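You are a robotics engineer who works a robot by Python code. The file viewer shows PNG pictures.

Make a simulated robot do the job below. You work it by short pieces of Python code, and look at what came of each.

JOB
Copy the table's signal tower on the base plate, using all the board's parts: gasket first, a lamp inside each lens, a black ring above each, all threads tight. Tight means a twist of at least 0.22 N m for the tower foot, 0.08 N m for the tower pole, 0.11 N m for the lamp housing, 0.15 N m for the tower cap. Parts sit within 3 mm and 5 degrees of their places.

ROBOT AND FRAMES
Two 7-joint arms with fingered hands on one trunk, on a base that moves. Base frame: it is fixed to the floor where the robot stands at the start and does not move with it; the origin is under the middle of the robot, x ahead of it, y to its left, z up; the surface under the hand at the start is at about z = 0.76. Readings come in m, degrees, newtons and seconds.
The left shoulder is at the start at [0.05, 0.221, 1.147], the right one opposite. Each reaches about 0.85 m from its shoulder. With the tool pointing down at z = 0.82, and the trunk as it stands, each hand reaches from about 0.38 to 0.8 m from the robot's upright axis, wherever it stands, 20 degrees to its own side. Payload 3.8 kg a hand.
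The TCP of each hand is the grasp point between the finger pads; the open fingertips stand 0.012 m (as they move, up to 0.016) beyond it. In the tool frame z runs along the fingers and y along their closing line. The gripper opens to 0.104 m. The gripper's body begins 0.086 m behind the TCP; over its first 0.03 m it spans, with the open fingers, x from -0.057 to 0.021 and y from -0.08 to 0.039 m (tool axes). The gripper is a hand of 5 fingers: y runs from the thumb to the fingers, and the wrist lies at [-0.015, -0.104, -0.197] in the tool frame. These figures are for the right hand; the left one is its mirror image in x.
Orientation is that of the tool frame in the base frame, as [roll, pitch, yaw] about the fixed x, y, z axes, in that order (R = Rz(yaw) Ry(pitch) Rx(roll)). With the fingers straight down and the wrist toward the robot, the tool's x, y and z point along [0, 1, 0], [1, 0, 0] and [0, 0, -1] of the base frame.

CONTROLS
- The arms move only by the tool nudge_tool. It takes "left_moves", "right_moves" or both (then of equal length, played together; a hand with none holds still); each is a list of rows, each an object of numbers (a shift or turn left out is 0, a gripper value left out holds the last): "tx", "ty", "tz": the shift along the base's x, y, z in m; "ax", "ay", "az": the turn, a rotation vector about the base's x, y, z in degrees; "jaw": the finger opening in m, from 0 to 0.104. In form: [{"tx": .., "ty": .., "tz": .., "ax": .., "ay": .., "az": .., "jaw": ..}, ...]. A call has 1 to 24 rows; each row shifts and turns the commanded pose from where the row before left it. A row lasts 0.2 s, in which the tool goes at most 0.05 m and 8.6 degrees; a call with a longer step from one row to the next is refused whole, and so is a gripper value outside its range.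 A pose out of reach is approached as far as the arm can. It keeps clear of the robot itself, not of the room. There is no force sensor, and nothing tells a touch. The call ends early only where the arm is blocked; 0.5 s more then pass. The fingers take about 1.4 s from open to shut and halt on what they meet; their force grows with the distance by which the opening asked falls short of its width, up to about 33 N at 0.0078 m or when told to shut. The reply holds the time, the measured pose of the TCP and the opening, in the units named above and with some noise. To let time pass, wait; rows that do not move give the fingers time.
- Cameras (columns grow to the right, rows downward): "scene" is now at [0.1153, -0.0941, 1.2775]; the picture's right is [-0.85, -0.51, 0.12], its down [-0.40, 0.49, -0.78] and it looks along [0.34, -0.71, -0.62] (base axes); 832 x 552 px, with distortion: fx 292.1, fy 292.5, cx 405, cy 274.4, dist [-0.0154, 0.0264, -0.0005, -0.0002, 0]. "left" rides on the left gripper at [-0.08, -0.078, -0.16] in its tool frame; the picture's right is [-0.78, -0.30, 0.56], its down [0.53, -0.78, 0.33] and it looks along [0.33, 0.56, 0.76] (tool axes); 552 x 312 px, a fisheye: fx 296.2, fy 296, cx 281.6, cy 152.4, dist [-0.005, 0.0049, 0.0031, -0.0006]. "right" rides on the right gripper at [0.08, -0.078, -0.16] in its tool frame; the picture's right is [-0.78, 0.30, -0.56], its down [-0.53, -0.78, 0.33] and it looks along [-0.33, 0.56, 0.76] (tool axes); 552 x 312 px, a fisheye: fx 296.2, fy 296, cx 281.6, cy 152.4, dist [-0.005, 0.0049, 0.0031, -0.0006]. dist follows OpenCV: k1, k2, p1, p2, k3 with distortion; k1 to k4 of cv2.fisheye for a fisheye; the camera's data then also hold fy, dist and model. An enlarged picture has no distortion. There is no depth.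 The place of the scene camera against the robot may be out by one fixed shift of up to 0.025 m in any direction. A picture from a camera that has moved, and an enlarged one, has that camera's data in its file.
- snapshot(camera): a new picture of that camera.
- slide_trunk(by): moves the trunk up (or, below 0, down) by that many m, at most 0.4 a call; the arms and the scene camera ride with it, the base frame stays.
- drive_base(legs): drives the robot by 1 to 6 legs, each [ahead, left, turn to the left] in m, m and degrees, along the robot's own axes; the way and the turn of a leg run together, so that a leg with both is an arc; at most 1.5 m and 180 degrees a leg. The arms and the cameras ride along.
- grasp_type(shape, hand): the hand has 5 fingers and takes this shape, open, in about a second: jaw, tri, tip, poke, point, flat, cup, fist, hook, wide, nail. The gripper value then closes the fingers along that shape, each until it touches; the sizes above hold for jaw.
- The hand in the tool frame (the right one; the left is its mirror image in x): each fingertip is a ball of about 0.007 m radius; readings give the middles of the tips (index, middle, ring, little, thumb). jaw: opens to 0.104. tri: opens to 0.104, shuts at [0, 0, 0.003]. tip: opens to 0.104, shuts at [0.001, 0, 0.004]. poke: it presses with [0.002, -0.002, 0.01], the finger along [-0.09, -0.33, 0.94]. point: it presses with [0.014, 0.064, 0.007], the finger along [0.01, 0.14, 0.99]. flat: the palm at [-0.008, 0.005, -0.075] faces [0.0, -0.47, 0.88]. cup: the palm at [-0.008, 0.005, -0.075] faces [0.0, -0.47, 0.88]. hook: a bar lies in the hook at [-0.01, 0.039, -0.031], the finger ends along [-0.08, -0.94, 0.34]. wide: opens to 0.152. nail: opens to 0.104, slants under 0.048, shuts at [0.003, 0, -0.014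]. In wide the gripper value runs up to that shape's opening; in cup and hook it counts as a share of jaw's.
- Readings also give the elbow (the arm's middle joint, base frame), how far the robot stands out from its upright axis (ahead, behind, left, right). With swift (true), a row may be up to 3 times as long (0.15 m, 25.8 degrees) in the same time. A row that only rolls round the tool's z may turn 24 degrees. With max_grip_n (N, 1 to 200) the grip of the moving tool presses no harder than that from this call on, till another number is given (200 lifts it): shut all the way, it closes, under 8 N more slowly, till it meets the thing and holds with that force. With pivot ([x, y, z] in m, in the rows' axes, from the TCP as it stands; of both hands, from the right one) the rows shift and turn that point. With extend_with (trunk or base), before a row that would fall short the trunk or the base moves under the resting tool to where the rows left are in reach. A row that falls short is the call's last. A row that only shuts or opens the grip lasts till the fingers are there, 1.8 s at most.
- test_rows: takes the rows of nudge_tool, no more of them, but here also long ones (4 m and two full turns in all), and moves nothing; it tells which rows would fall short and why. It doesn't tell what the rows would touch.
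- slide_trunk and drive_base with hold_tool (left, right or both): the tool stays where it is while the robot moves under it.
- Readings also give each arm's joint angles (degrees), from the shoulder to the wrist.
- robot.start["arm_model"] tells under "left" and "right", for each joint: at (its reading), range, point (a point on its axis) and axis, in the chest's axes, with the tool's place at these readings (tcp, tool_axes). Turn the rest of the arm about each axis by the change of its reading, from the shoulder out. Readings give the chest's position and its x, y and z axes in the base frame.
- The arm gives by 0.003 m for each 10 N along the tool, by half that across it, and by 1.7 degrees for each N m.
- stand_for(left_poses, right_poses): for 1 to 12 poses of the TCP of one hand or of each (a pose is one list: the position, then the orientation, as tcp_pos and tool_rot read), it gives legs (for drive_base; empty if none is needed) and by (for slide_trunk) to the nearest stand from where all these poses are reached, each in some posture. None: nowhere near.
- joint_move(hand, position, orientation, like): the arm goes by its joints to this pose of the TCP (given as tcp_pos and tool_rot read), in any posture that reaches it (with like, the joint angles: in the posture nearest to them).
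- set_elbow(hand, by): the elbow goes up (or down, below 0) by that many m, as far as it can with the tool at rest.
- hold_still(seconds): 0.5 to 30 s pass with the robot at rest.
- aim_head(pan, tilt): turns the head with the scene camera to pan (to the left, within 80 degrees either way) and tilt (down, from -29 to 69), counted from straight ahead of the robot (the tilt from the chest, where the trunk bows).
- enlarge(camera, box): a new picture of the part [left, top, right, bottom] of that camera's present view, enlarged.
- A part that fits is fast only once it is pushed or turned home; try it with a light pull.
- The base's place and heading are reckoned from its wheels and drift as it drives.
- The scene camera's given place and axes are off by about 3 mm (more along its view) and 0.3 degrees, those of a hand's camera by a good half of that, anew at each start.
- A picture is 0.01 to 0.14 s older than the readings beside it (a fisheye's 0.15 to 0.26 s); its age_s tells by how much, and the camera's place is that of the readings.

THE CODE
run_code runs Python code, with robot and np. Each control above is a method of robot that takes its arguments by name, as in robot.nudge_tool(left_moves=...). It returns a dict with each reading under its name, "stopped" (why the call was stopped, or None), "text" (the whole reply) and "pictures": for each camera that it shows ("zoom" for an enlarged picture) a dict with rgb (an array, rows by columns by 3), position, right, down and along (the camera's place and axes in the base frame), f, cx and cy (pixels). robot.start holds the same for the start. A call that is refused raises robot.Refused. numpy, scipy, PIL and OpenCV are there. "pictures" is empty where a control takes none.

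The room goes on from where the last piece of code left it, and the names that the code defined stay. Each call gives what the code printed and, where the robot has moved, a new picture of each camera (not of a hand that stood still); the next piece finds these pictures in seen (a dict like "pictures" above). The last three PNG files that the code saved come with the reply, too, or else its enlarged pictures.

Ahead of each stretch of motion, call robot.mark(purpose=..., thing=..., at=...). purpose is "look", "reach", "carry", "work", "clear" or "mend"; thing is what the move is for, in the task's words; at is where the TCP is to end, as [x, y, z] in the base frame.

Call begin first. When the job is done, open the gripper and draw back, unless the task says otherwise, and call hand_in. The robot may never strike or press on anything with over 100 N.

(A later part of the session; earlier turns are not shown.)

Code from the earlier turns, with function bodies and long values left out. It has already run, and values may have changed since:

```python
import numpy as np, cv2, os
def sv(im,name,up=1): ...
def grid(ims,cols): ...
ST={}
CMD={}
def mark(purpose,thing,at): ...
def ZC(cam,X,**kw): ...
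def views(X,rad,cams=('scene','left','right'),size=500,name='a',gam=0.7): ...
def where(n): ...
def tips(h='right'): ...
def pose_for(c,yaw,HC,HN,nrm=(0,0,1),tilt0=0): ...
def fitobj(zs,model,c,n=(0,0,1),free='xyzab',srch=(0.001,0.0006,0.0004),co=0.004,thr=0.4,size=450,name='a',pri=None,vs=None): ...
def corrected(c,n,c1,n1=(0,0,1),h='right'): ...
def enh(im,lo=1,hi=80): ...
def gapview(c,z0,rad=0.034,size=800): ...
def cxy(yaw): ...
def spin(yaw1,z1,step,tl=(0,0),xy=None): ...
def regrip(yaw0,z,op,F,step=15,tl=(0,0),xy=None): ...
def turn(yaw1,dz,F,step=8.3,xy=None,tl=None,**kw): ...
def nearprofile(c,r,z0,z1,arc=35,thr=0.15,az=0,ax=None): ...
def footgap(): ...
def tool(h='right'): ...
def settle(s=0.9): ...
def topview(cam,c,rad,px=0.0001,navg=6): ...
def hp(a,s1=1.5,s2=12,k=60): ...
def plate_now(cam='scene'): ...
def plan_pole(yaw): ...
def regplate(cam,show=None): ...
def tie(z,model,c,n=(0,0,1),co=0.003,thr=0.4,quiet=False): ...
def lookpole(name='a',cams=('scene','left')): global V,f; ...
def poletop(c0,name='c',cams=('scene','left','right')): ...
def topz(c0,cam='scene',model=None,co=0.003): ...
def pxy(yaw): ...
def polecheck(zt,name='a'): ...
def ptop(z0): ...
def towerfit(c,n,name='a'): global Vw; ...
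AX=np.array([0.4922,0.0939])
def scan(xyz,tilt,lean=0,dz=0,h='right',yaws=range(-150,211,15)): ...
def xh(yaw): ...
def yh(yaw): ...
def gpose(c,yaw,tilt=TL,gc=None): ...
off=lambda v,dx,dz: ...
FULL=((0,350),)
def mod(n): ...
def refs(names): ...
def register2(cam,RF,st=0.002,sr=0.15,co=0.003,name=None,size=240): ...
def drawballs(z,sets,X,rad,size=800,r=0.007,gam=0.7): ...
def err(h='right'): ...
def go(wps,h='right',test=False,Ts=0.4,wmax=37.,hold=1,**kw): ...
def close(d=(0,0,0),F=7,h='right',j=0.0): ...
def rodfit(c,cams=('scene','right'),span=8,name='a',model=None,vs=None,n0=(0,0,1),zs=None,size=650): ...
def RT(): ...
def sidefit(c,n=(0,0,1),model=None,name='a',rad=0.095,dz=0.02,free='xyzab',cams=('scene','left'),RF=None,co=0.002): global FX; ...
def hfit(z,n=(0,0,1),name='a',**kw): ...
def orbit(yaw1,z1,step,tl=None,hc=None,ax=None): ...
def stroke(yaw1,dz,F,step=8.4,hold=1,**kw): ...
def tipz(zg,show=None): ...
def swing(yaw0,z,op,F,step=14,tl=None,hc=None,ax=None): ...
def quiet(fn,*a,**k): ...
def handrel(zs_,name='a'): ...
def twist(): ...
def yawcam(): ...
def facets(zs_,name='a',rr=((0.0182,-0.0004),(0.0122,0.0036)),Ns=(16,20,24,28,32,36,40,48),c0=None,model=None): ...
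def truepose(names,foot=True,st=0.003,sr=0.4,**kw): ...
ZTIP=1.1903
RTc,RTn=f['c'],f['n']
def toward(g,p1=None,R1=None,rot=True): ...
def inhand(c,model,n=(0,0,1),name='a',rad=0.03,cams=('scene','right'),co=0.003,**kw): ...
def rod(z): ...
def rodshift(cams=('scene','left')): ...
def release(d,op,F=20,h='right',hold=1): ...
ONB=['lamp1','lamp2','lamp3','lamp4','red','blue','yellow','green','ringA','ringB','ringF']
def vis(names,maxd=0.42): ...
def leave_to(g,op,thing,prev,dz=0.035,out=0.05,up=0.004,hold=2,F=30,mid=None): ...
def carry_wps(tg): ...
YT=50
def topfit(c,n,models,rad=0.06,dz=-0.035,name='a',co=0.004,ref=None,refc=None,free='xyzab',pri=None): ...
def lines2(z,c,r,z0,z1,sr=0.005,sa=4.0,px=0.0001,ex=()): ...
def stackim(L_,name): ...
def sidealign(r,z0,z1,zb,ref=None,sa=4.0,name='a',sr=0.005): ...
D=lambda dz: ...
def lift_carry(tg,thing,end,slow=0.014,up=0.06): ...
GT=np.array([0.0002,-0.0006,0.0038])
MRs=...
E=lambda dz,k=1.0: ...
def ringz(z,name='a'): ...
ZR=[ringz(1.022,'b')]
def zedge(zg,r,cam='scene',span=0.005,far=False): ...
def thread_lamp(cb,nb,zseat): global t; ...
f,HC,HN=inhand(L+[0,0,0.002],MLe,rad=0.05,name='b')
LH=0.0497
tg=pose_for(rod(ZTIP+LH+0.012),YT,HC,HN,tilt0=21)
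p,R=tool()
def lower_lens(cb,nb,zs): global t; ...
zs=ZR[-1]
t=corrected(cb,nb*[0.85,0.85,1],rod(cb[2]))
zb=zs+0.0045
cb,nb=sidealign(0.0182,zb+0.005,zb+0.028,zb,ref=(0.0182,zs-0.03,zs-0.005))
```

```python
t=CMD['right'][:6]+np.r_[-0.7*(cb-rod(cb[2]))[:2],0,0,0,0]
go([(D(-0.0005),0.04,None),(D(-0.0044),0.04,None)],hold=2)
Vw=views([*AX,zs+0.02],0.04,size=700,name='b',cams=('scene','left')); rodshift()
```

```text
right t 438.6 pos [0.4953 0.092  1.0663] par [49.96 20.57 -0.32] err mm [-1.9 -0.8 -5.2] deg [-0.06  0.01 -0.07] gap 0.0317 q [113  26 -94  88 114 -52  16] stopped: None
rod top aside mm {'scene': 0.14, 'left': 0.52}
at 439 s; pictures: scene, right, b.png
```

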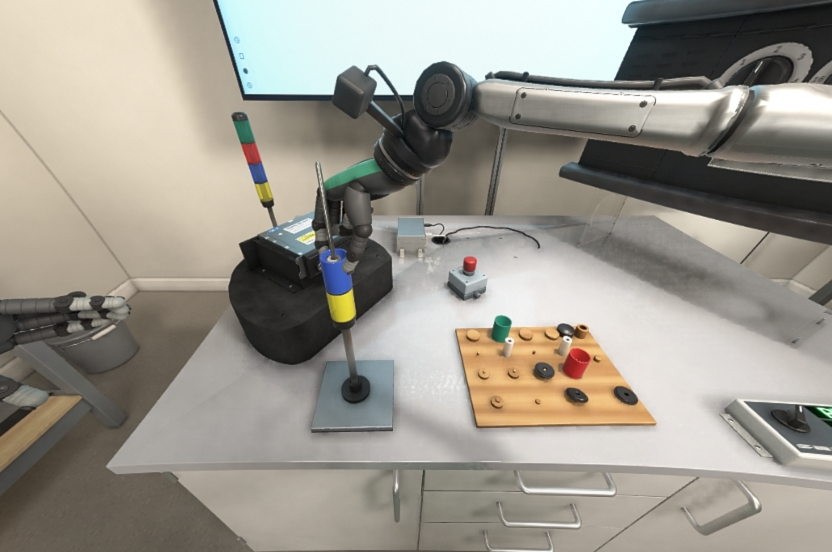

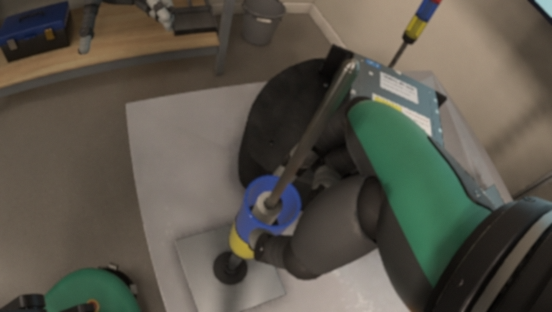

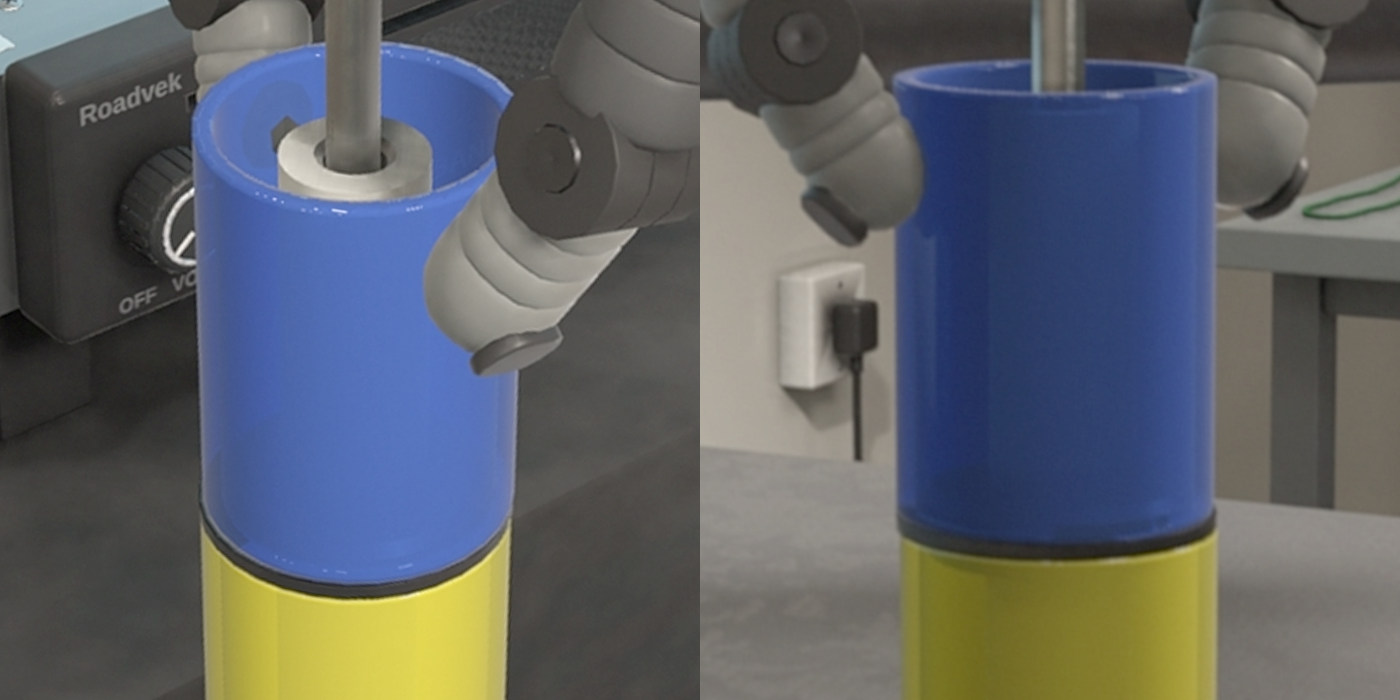

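```python
release((0,0,0),0.052,F=8,hold=0)
Vw=views([*AX,zs+0.02],0.04,size=700,name='b',cams=('scene','left'))
v=CMD['right'][:6].copy(); w0=off(v,-0.05,0.004)
for name,g in [('T-118',gpose([*RTc[:2],0.779],-118,5,GT)),('T-105',gpose([*RTc[:2],0.779],-105,5,GT)),('T62',gpose([*RTc[:2],0.779],62,37,GT)),('B45',gpose([*where('ringB')[:2],0.782],45,21,GT)),('B45b',gpose([*where('ringB')[:2],0.782],45,17,GT)),('B-135',gpose([*where('ringB')[:2],0.782],-135,21,GT))]:
    print(name); go([(w0,1,None),(g+[0,0,0.07,0,0,0],1,None),(g,1,None)],test=True)
```

```text
right t 440.5 pos [0.4953 0.0918 1.0663] par [49.97 20.58 -0.31] err mm [-2.  -0.9 -5.1] deg [-0.07  0.02 -0.07] gap 0.0517 q [113  26 -94  88 114 -52  16] stopped: None
T-118
29 rows: every row is in reach
right fingertips at the last pose, as now bent (base frame): [[0.435, -1.04, 0.773], [0.432, -1.001, 0.823], [0.417, -0.992, 0.829], [0.405, -0.989, 0.836], [0.453, -0.975, 0.774]]
T-105
27 rows: every row is in reach
right fingertips at the last pose, as now bent (base frame): [[0.442, -1.041, 0.773], [0.431, -1.004, 0.823], [0.414, -0.999, 0.829], [0.402, -0.999, 0.836], [0.446, -0.974, 0.773]]
T62
17 rows: every row is in reach
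right fingertips at the last pose, as now bent (base frame): [[0.453, -0.975, 0.773], [0.48, -1.02, 0.808], [0.496, -1.03, 0.805], [0.51, -1.033, 0.804], [0.436, -1.04, 0.773]]
B45
16 rows: every row is in reach
right fingertips at the last pose, as now bent (base frame): [[0.504, -0.929, 0.776], [0.507, -0.974, 0.82], [0.519, -0.987, 0.822], [0.531, -0.994, 0.825], [0.468, -0.985, 0.777]]
B45b
16 rows: every row is in reach
right fingertips at the last pose, as now bent (base frame): [[0.504, -0.929, 0.776], [0.504, -0.972, 0.822], [0.516, -0.986, 0.825], [0.529, -0.992, 0.829], [0.468, -0.985, 0.777]]
B-135
31 rows: right hand would fall short: row 13, 14, 15, 16 (row 13: joint 6, 7 at its end (1 is at the shoulder); short by 0.031 m and 15.0 degrees; another posture of the arm reaches the last pose; with extend_with the robot looks for a place from which the rows are in reach)
right fingertips at the last pose, as now bent (base frame): [[0.468, -0.986, 0.776], [0.465, -0.941, 0.82], [0.453, -0.927, 0.822], [0.44, -0.92, 0.825], [0.504, -0.929, 0.777]]
at 440 s; pictures: scene, right, b.png
```

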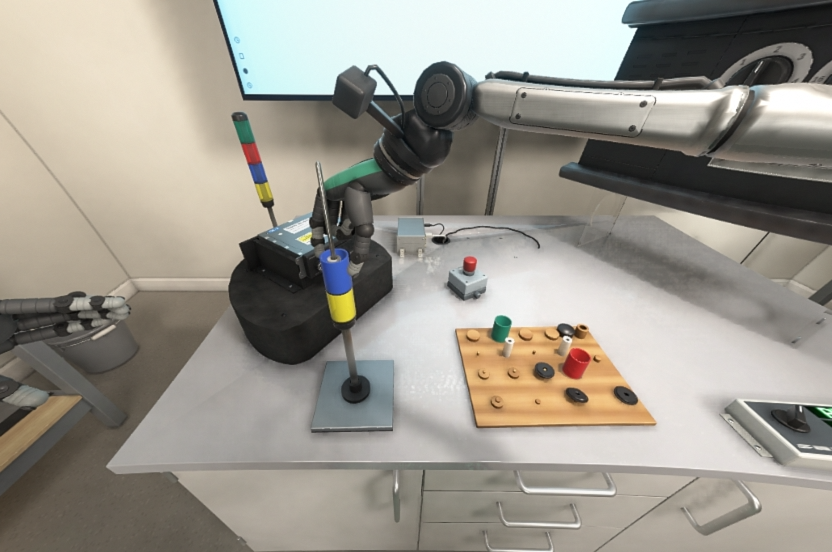

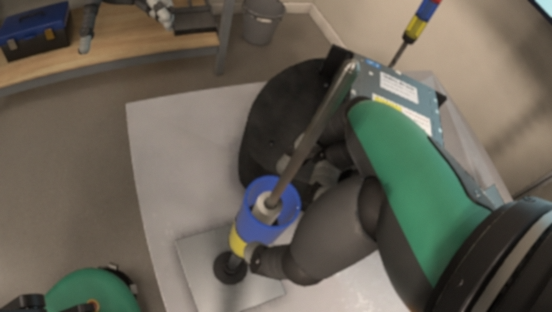

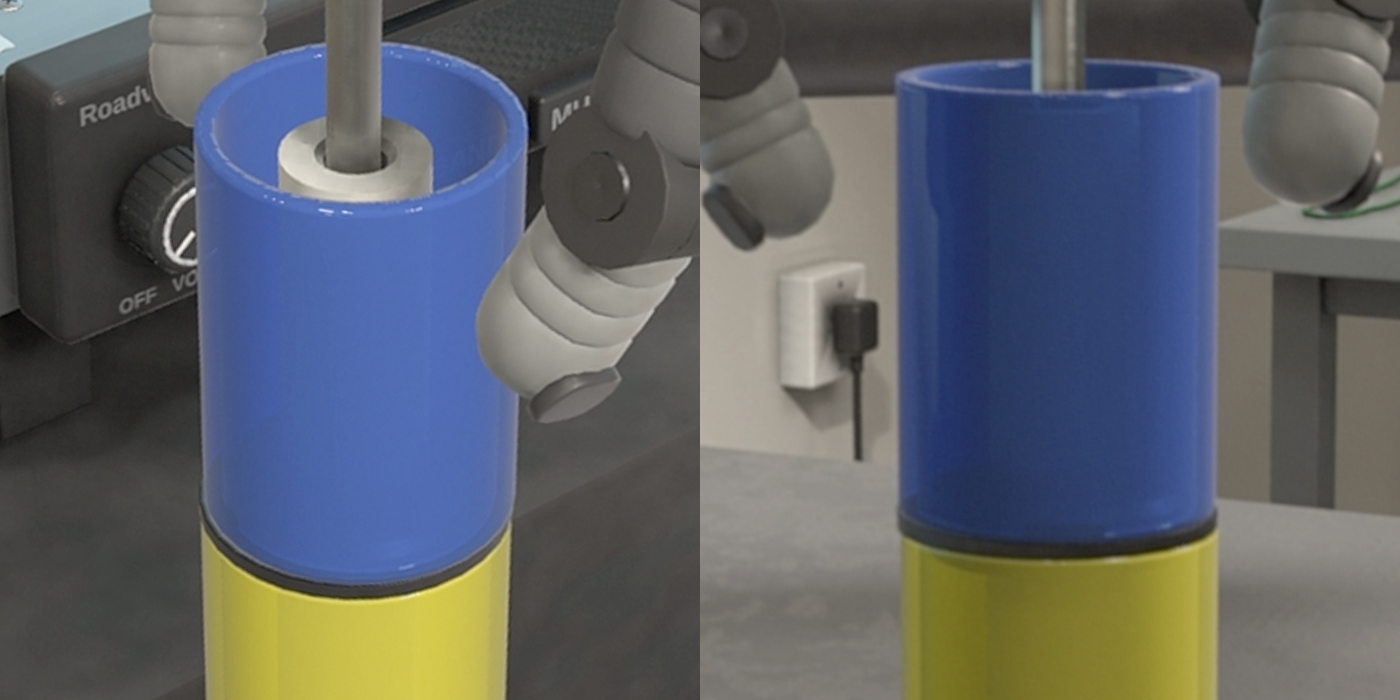

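```python
L=RTc-0.0009*RTn; gL=gpose([*L[:2],0.7791],-118,5,GT)
v=CMD['right'][:6].copy(); e=np.r_[-0.0015,0.0008,-0.005,0,0,0]; t=gL-e; w0=off(v,-0.05,0.004)
wps=[(w0,0.5,None),([0.53,-0.06,1.03,15,17,0],1,None),([0.50,-0.27,0.89,-85,8,0],1,0.047),(t+[0,0,0.045,0,0,0],1,None),(t+[0,0,0.028,0,0,0],0.4,None)]
go(wps,test=True)
mark('reach','black ring',gL)
go(wps,hold=2,wmax=40,max_grip_n=30)
nm=vis(ONB); print(nm); a=truepose(nm,foot=False); print('to go',(gL[:3]-a[0])*1e3)
Vw=views(L+[0,0,0.01],0.06,cams=('scene','right'),size=800)
```

```text
30 rows: every row is in reach
right fingertips at the last pose, as now bent (base frame): [[0.437, -1.04, 0.806], [0.434, -1.002, 0.856], [0.419, -0.992, 0.862], [0.406, -0.99, 0.869], [0.455, -0.976, 0.807]]
right t 446.8 pos [ 0.4741 -0.3158  0.8104] par [-117.95    4.88   -0.06] err mm [-4.7  0.6 -5.5] deg [0.01 0.14 0.04] gap 0.0455 q [ 104   44 -122   93   80  -97  169] stopped: None
['lamp4', 'red', 'ringB', 'ringF']
reg right [ 1.51 -0.1   0.05] [-0.02 -0.09 -0.13] [(59, 0.05), (112, 0.04), (41, 0.13), (46, 0.02)]
true [ 0.4757 -0.3159  0.8104] -CMD mm [-3.17  0.48 -5.44] deg [-0.013  0.049 -0.087]
to go [  1.6694   0.3218 -27.5631]
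at 447 s; pictures: scene, right, a.png
```

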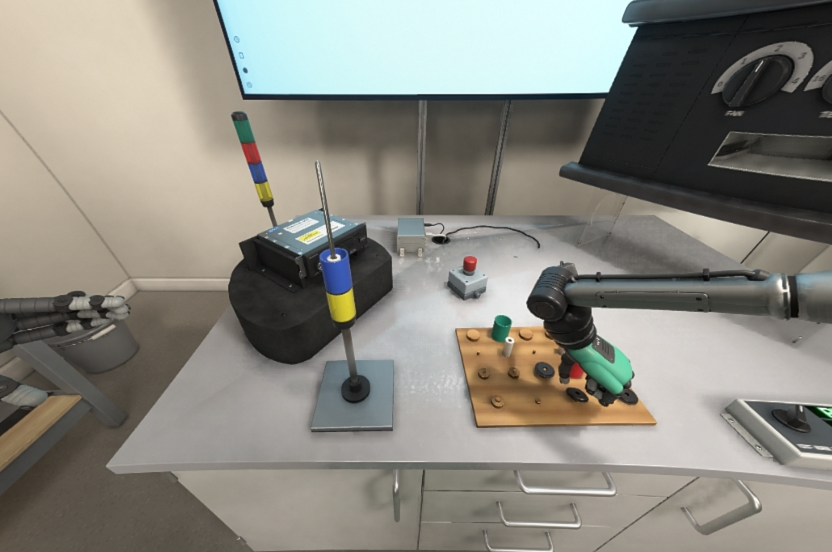

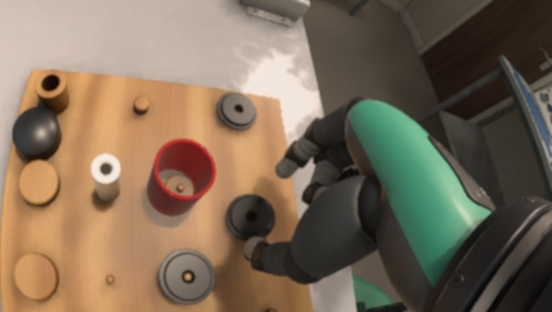

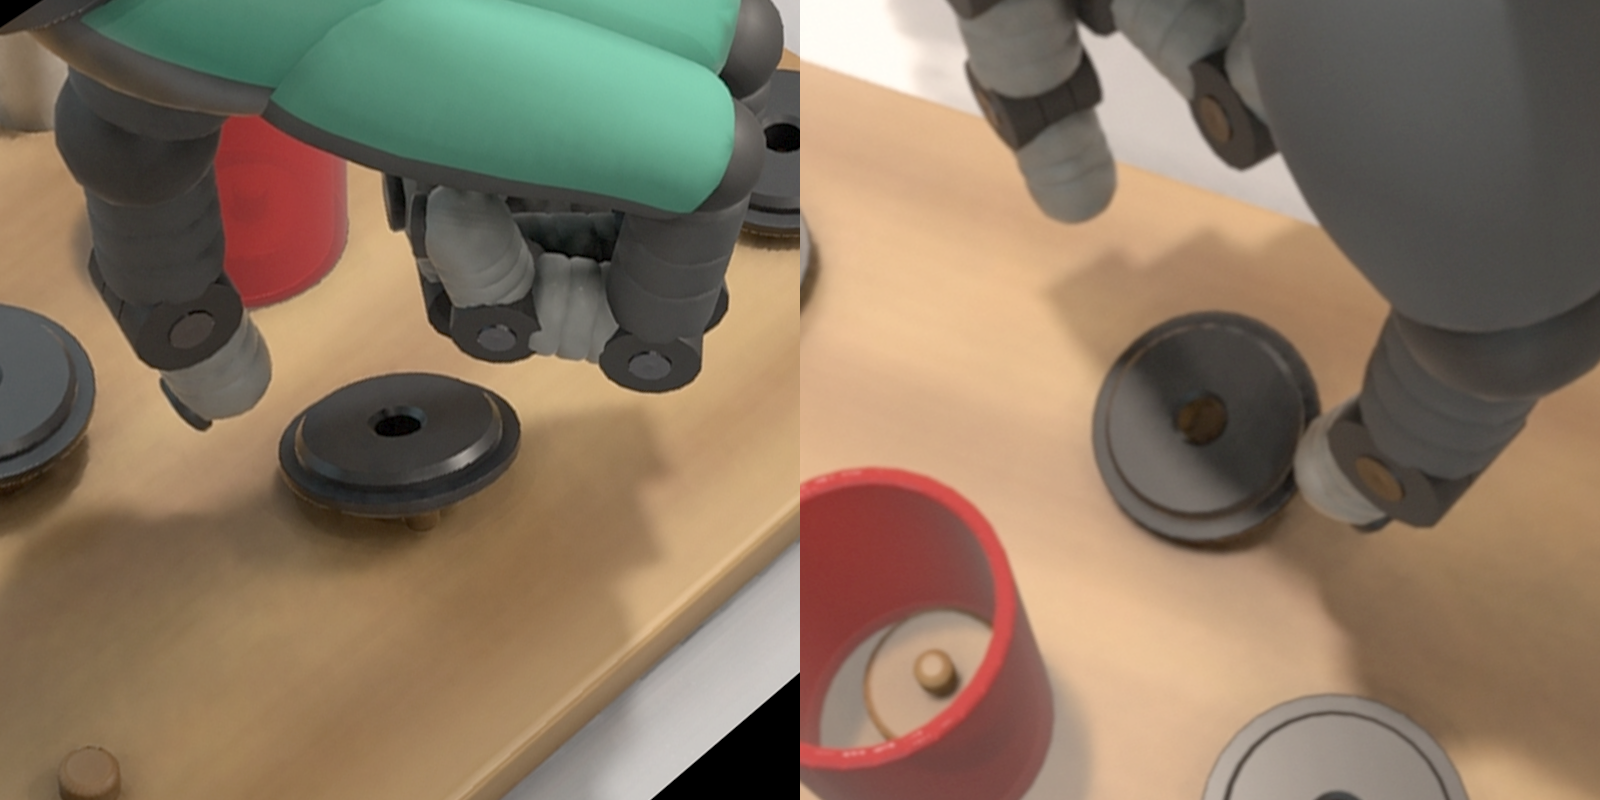

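```python
nm=['lamp4','red','ringB','ringF']
fr=register2('right',refs(nm)); fs=register2('scene',refs(['lamp2','green','ringB']),st=0.0005,sr=0.08)
zs_=views(RTc,0.03,cams=('scene','right'),name=None)
MR4=[('c',0,0.0182,((70,125),(235,290))),('c',-0.0018,0.0182,((-70,70),)),('c',0.0032,0.0045,FULL),('c',0.0032,0.0138,((-80,80),))]
MR5=[('c',0,0.0182,((90,270),)),('c',-0.0018,0.0182,((-70,50),)),('c',0.0032,0.0138,((-80,80),))]
f=fitobj([fs(zs_['scene']),fr(zs_['right'])],(MR4,MR5),RTc,RTn,co=0.001,srch=(0.0008,0.0005,0.0004),vs=dict(scene=0.0002,right=0.0002),size=750)
print(np.degrees(np.arccos(f['n'][2])),np.degrees(np.arctan2(f['n'][1],f['n'][0])))
```

```text
reg right [ 1.52 -0.13  0.12] [ 0.01 -0.04 -0.1 ] [(56, 0.06), (112, 0.05), (42, 0.18), (46, 0.02)]
reg scene [-0.26  0.34 -0.02] [ 0.03 -0.   -0.02] [(77, 0.06), (105, 0.03), (46, 0.03)]
fit [ 0.4782 -0.3151  0.7792] lean deg [15.1  -6.26] scene n101 r0.10 d[-0.   0.1 -0. ] | right n77 r0.09 d[ 0.  -0.1  0. ]
16.241609941893476 -22.12098305636149
at 447 s; pictures: a.png
```

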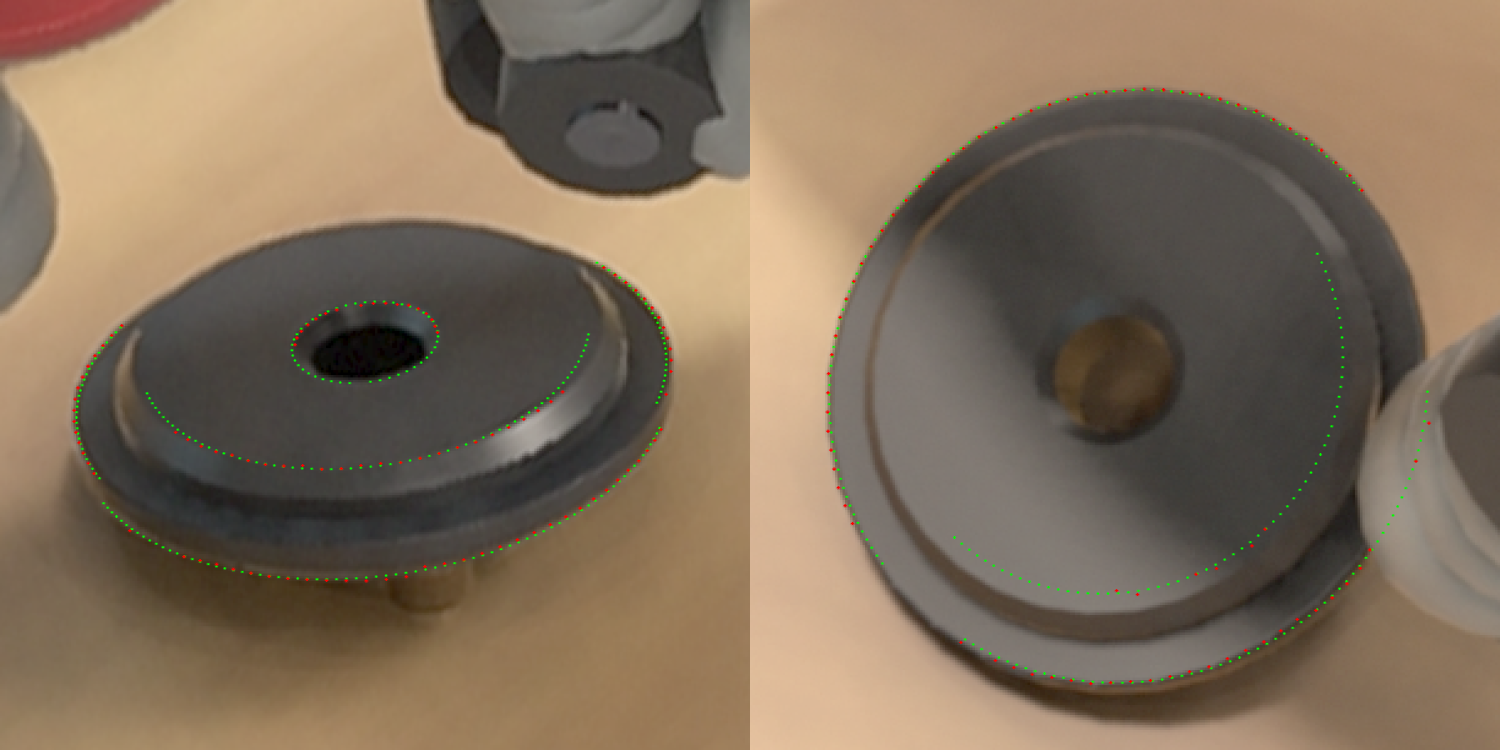

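```python
RTc,RTn=f['c'],f['n']; L=RTc-0.0009*RTn; gL=gpose([*L[:2],0.7791],-114,5,GT)
t=toward(gL,*a)
go([(D(0.006),0.2,0.044),(D(0.0003),0.08,None)],hold=2)
a=truepose(nm,foot=False); print('to go',(gL[:3]-a[0])*1e3)
T0=a[0]+np.array([[0.0002,0.029,0.0036],[0.0002,-0.03,0.0034]])@a[1].T; print(T0)
z=ZC('scene',L); zr=ZC('right',L,half=70)
sv(grid([drawballs(fs(z),[(T0,(255,0,0))],L,0.04),drawballs(zr,[(tips()[[0,4]],(0,255,0))],L,0.04)],2),'a')
```

```text
right t 448.7 pos [ 0.4772 -0.3158  0.7837] par [-114.05    4.84    0.01] err mm [-3.3  0.  -4.9] deg [ 0.06  0.17 -0.11] gap 0.0444 q [ 100   42 -122   91   77  -94  167] stopped: None
reg right [ 1.63  0.58 -0.57] [-0.03 -0.02 -0.03] [(63, 0.06), (112, 0.06), (42, 0.09), (42, 0.04)]
true [ 0.4788 -0.3152  0.7832] -CMD mm [-1.64  0.6  -5.44] deg [ 0.024  0.152 -0.143]
to go [-1.5245 -0.1174 -0.2947]
[[ 0.4674 -0.3419  0.7796]
 [ 0.4915 -0.288   0.7798]]
at 449 s; pictures: scene, right, a.png
```

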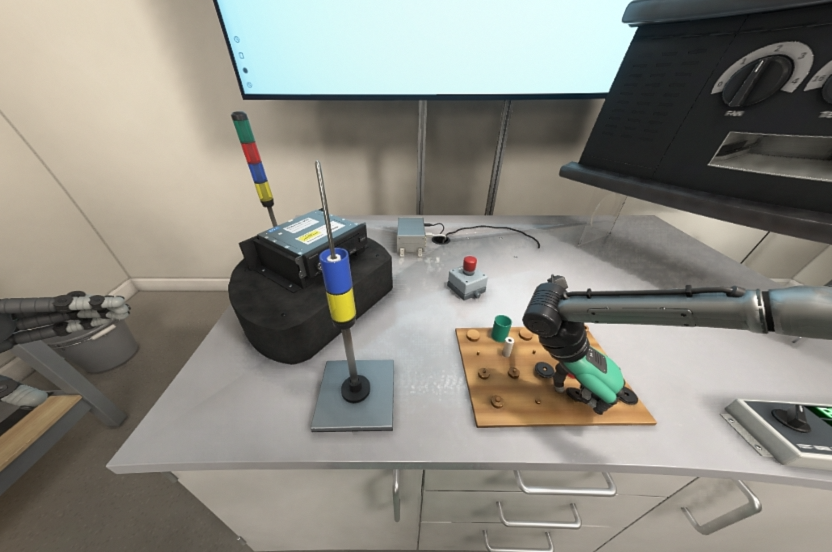

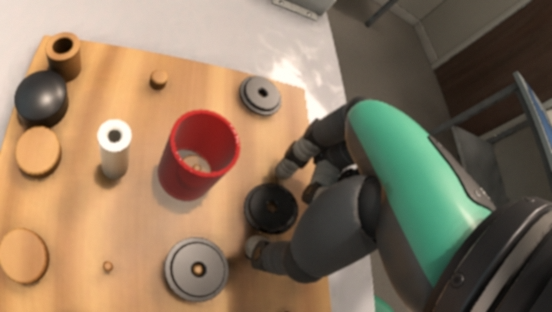

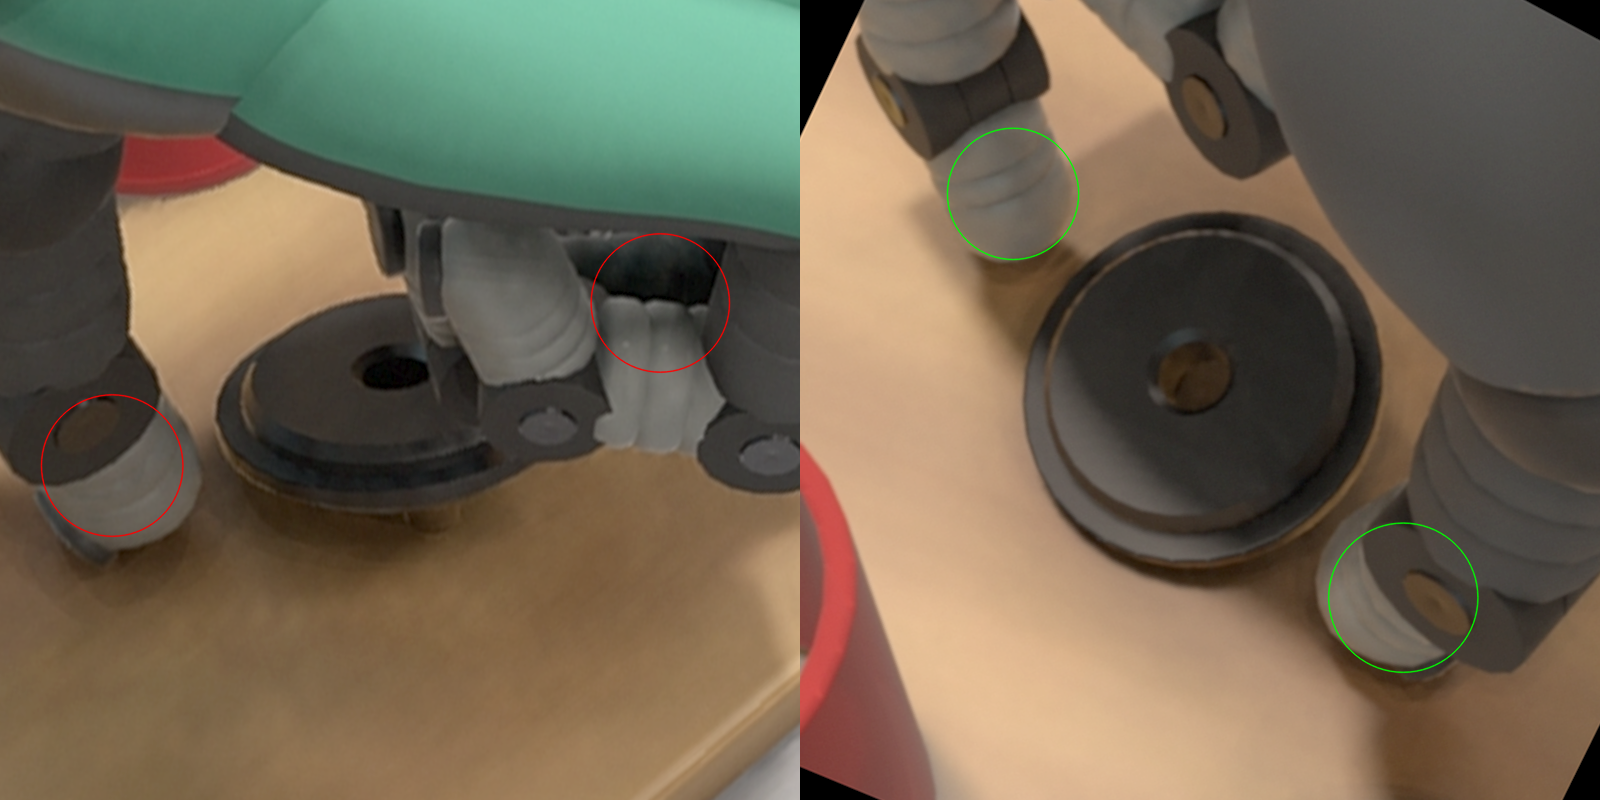

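```python
close((-0.0011,-0.0001,-0.0003),3)
zr=views(RTc,0.035,cams=('right',),name=None)
MR6=[('c',0,0.0182,((0,350),)),('c',0.0032,0.0045,FULL),('c',0.0032,0.0138,((-80,80),))]
f,HC,HN=inhand(RTc+[-0.001,0,0.001],(MR4,MR6),RTn,rad=0.035,name='b',co=0.002)
```

```text
right t 450.1 pos [ 0.4769 -0.3153  0.783 ] par [-114.15    4.88   -0.01] err mm [-2.4  0.6 -5.3] deg [ 0.02  0.15 -0.22] gap 0.0286 q [ 100   42 -122   92   77  -94  168] stopped: None
[[-0.0001  0.0215  0.004 ]
 [-0.0093 -0.0029 -0.0508]
 [ 0.0002 -0.025   0.003 ]] [0.779  0.8328 0.78  ]
fit [ 0.4781 -0.3141  0.7805] lean deg [15.74 -6.4 ] scene n92 r0.10 d[-0.   0.1 -0.1] | right n119 r0.05 d[ 0.4 -0.6  0.7]
in hand [ 0.97 -1.21  1.85] [ 0.3704 -0.0123 -0.9288]
at 450 s; pictures: scene, right, b.png
```

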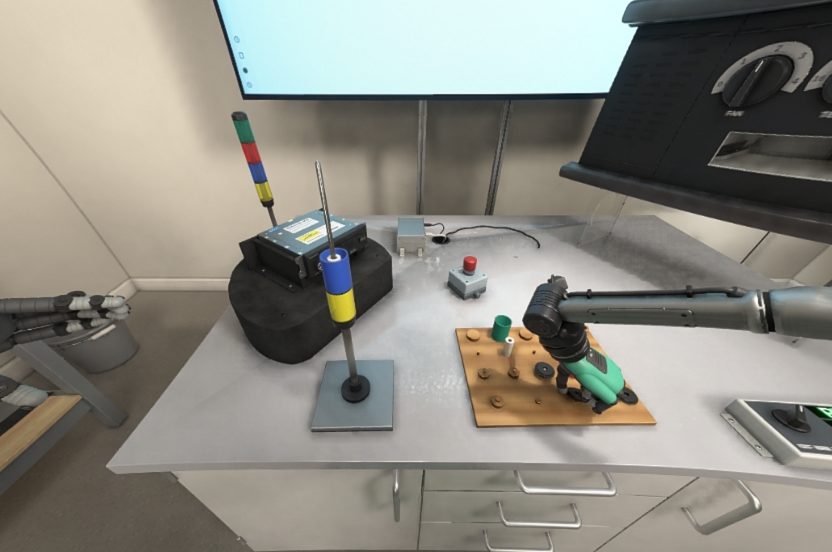

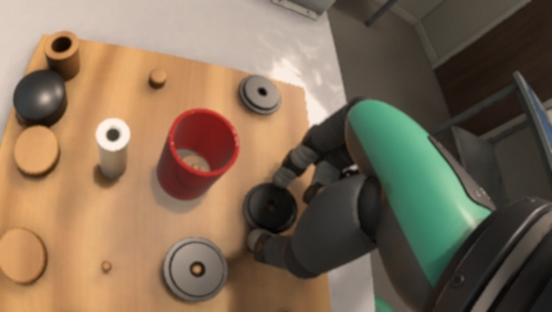

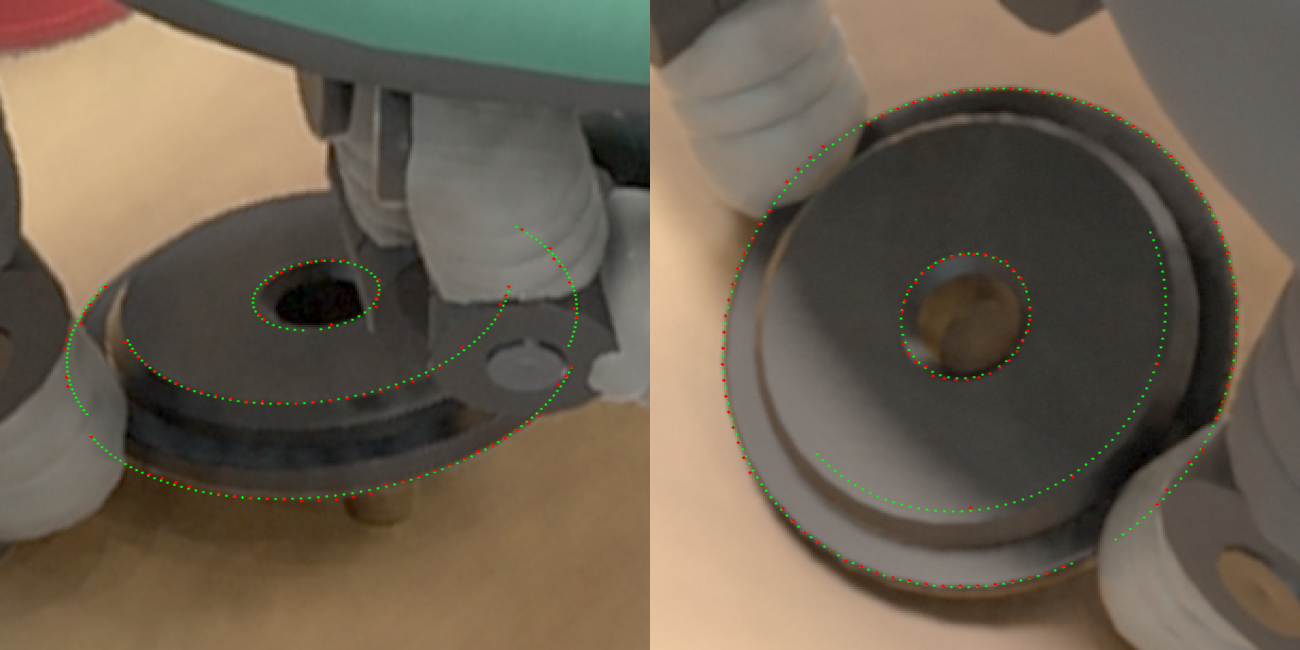

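```python
tg=pose_for(rod(ZTIP+0.005+0.011),YT,HC,HN,tilt0=21); print(tg)
v=CMD['right'][:6].copy(); t=tg-np.r_[-0.001,0.0003,-0.0045,0,0,0]
wps=[(v+[0,0,0.01,0,0,0],0.12,None),(v+[0,0,0.06,4,0,0],0.5,None),([0.49,-0.27,0.93,-80,10,0],0.9,None),(np.r_[t[0],t[1]-0.08,t[2]+0.01,35,t[4:]],1,None),(t+[0,0,0.006,0,0,0],0.6,None),(t,0.15,None)]
go(wps,test=True)
mark('carry','black ring',[*AX,1.078])
go(wps,hold=2,Ts=0.45)
Vw=views([*AX,1.2],0.032,size=650,name='b'); print(ST['right_fingertips'])
f=topfit(tool()[0]+tool()[1]@HC,(0,0,1),MRs,rad=0.045,dz=-0.02,co=0.003); print((f['c']-rod(f['c'][2]))*1e3)
```

```text
[ 0.4951  0.0938  1.2076 50.     21.7382  0.7574]
32 rows: every row is in reach
right fingertips at the last pose, as now bent (base frame): [[0.383, -0.585, 1.203], [0.398, -0.619, 1.251], [0.411, -0.631, 1.252], [0.422, -0.637, 1.254], [0.362, -0.626, 1.204]]
right t 457.3 pos [0.4937 0.093  1.2082] par [49.9  21.82  0.65] err mm [-2.4 -0.5 -4. ] deg [ 0.13 -0.   -0.14] gap 0.0281 q [121  19 -83  73 120 -70  16] stopped: None
[[0.0007, 0.0208, 0.005], [-0.0085, -0.0027, -0.0532], [-0.0255, -0.0055, -0.0612], [-0.0374, -0.007, -0.0669], [-0.001, -0.0261, 0.0035]]
scene ref aside 0.04; left ref aside 0.32; fit [0.492  0.093  1.2035] lean deg [0.13 0.73] scene n149 r0.08 d[-0. -0. -0.] | left n79 r0.08 d[0. 0. 0.]
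[-1.0822 -0.8461  0.    ]
at 457 s; pictures: scene, right, b.png, a.png
```

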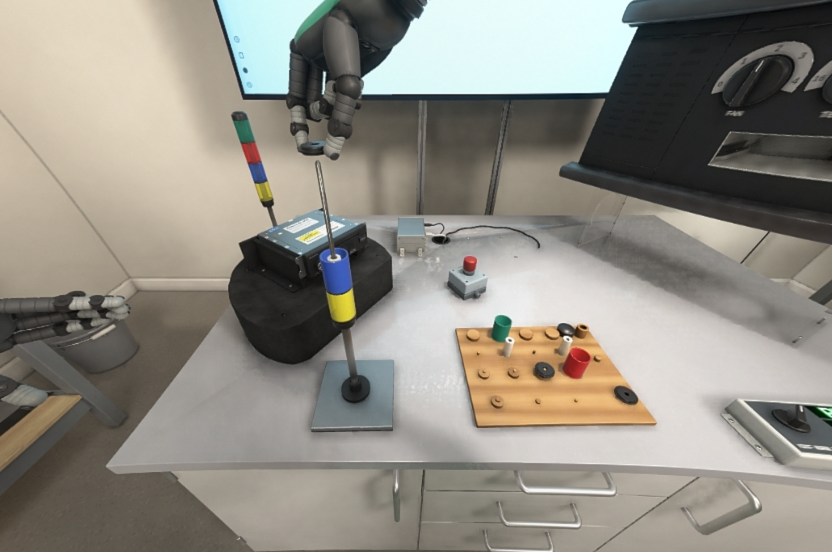

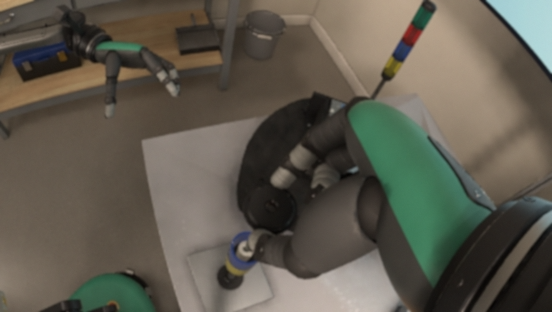

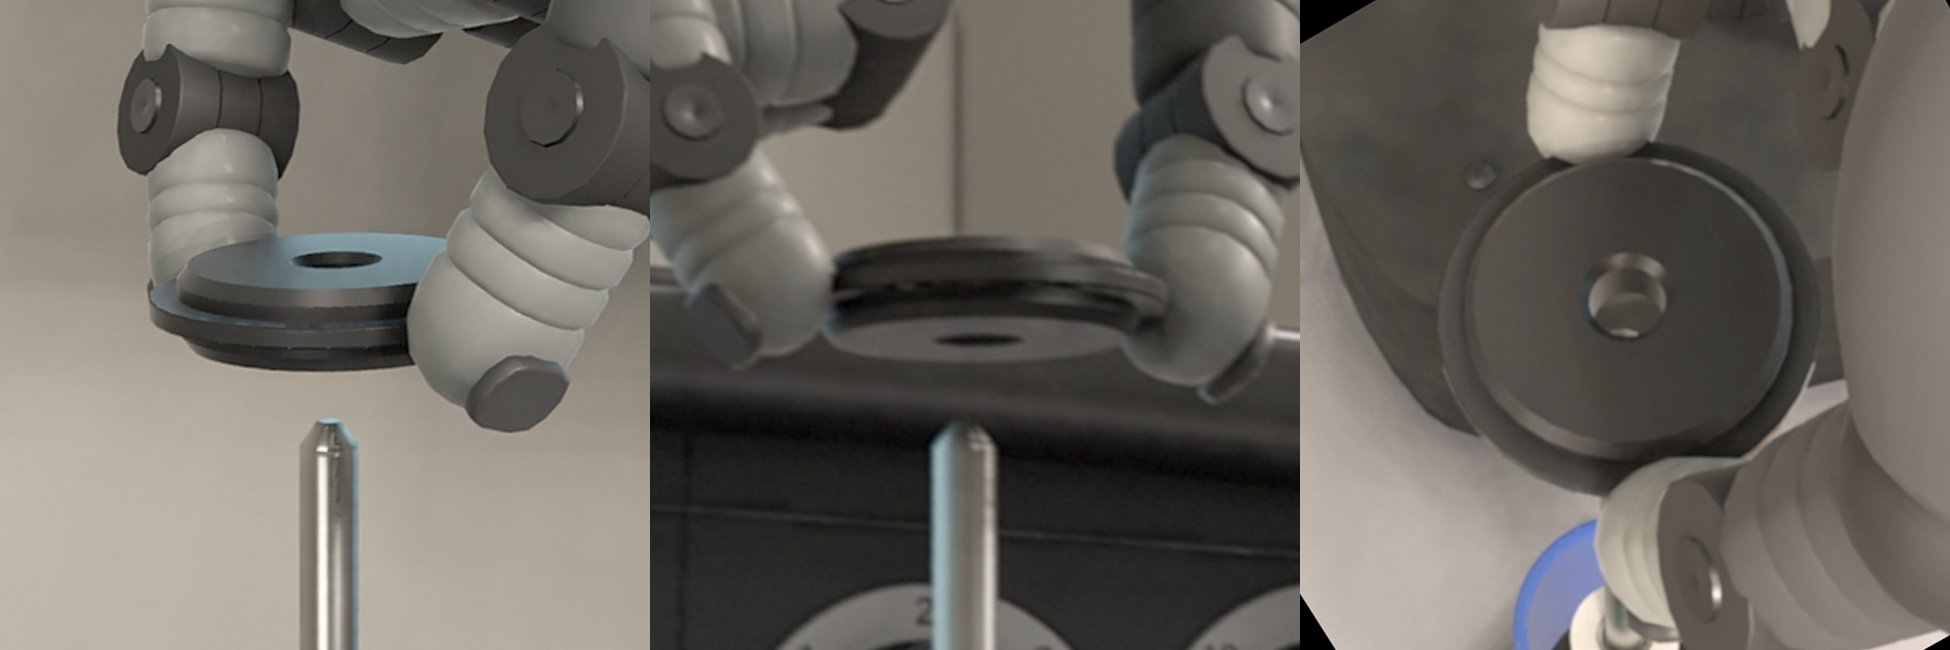

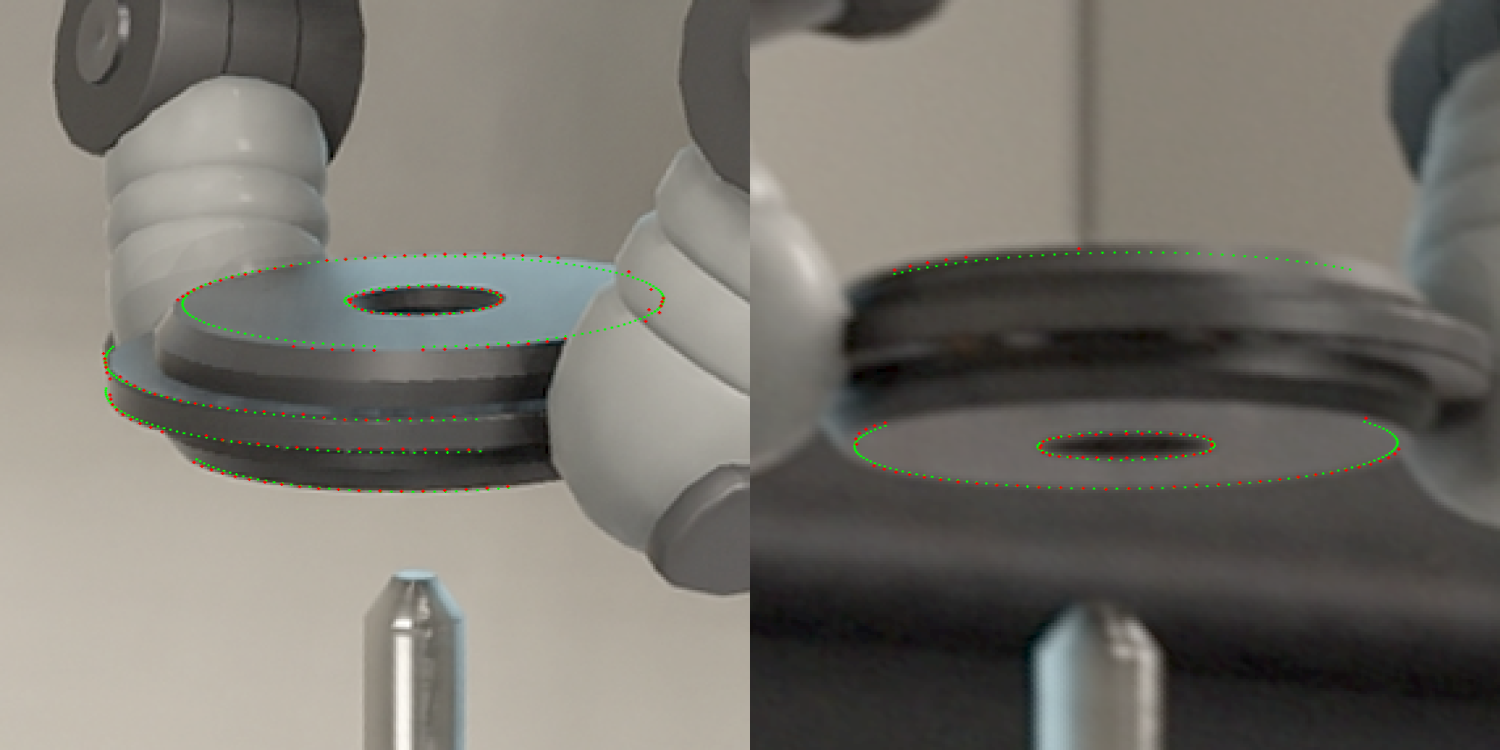

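```python
def thread_ring(d_xy,zf,zseat):
    global t
    t=CMD['right'][:6]-np.r_[d_xy,0,0,0,0]; g0=-(zf-0.005-ZTIP); d=zseat+0.0018-zf
    w=[(E(g0+0.004),0.06,None),(E(max(g0-0.012,d)),0.1,None)]
    if d+0.012<g0-0.012: w.append((E(d+0.012),0.32,None))
    if d<g0-0.012: w.append((E(d),0.1,None))
    go(w,hold=2)
thread_ring([-0.00105,-0.001],f['c'][2],ZR[-1]+0.0518)
rodshift(); Vw=views([*AX,ZR[-1]+0.0518],0.032,size=700,name='b',cams=('scene','left'))
```

```text
right t 461.4 pos [0.4947 0.0952 1.0802] par [50.1  21.94  0.51] err mm [-2.6  0.3 -4.8] deg [0.3  0.   0.01] gap 0.0281 q [110  24 -89  86 112 -57  17] stopped: None
rod top aside mm {'scene': -0.32, 'left': 0.09}
at 461 s; pictures: scene, right, b.png
```

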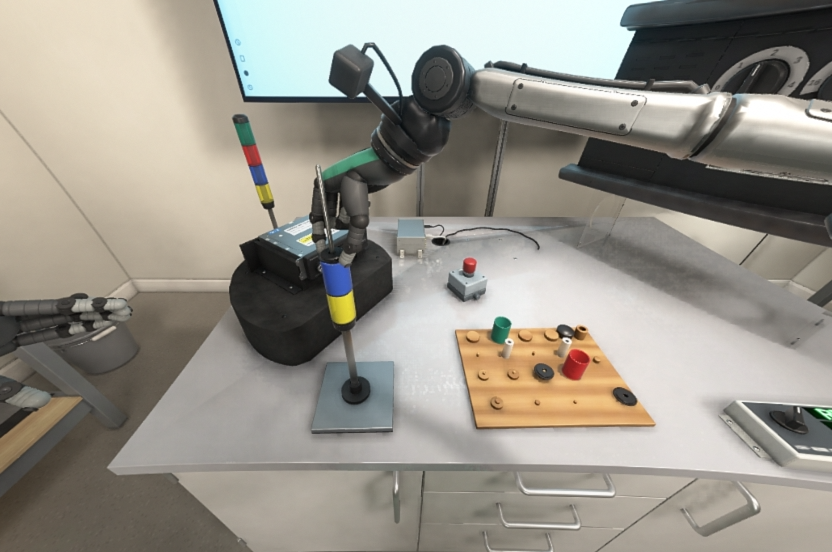

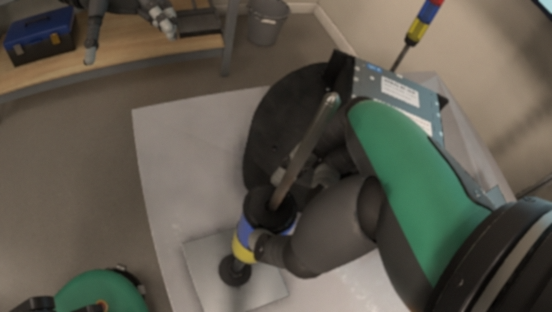

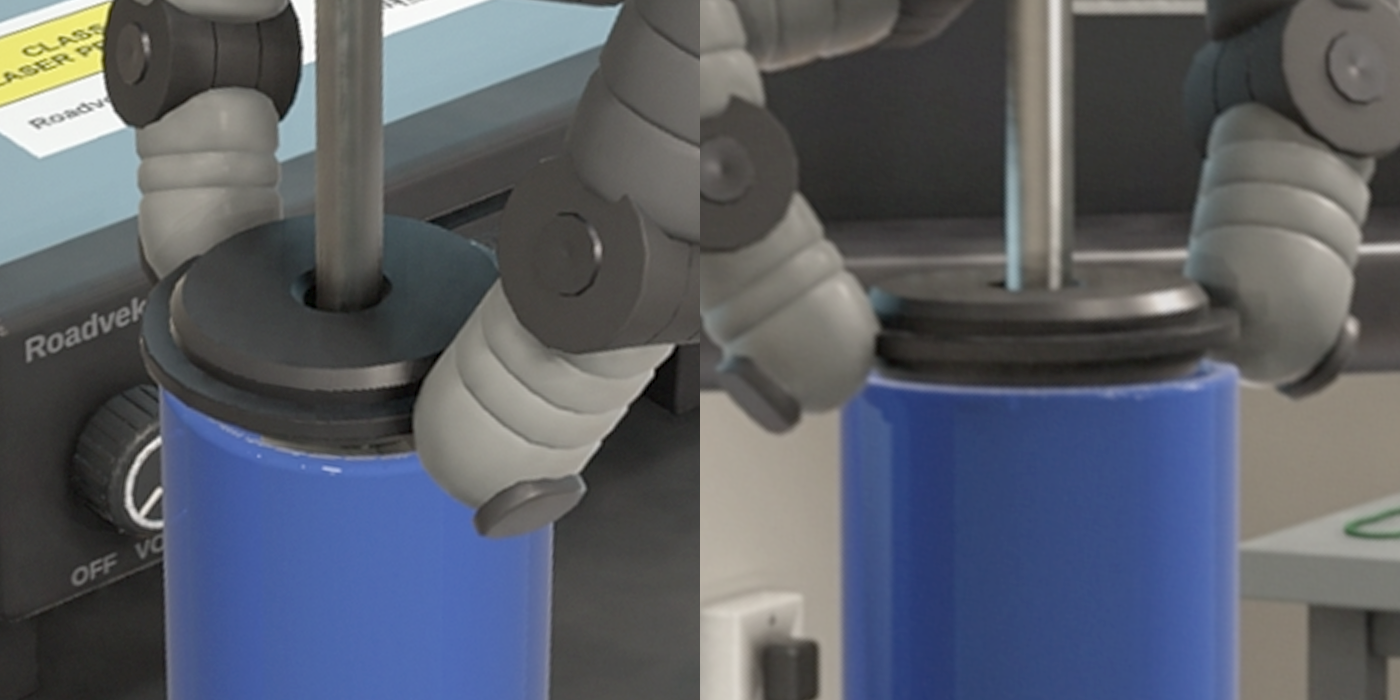

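```python
release((0.0002,-0.0007,-0.0014),0.052,F=8,hold=1)
Vw=views([*AX,ZR[-1]+0.045],0.032,size=700,name='b',cams=('scene','left'))
ZR.append(ringz(ZR[-1]+0.0518)); print(ZR)
L=where('lamp4'); gL=gpose([*L[:2],L[2]-0.008],34,21,GT)
go([(off(CMD['right'][:6],-0.05,0),1,None),(gL+[0,0,0.07,0,0,0],1,None),(gL,1,None)],test=True)
```

```text
right t 463.7 pos [0.4944 0.0934 1.0795] par [50.01 21.88  0.5 ] err mm [-3.1 -0.7 -4.1] deg [ 0.27 -0.05 -0.09] gap 0.0528 q [110  25 -89  86 112 -56  17] stopped: None
reg scene [-0.03  0.05  0.09] [-0.01 -0.    0.  ] [(93, 0.12), (60, 0.08)]
reg left [ 0.   -0.85 -0.04] [-0.03  0.05 -0.01] [(110, 0.11), (70, 0.12)]
fit [0.4929 0.0932 1.0747] lean deg [0.02 0.47] scene n119 r0.10 d[-0. -0. -0.] | left n160 r0.08 d[0.  0.1 0. ]
[np.float64(1.022820489777779), np.float64(1.074715063468476)]
17 rows: every row is in reach
right fingertips at the last pose, as now bent (base frame): [[0.572, -0.98, 0.8], [0.566, -1.025, 0.846], [0.576, -1.04, 0.847], [0.585, -1.05, 0.849], [0.526, -1.029, 0.801]]
at 464 s; pictures: scene, right, b.png, a.png
```

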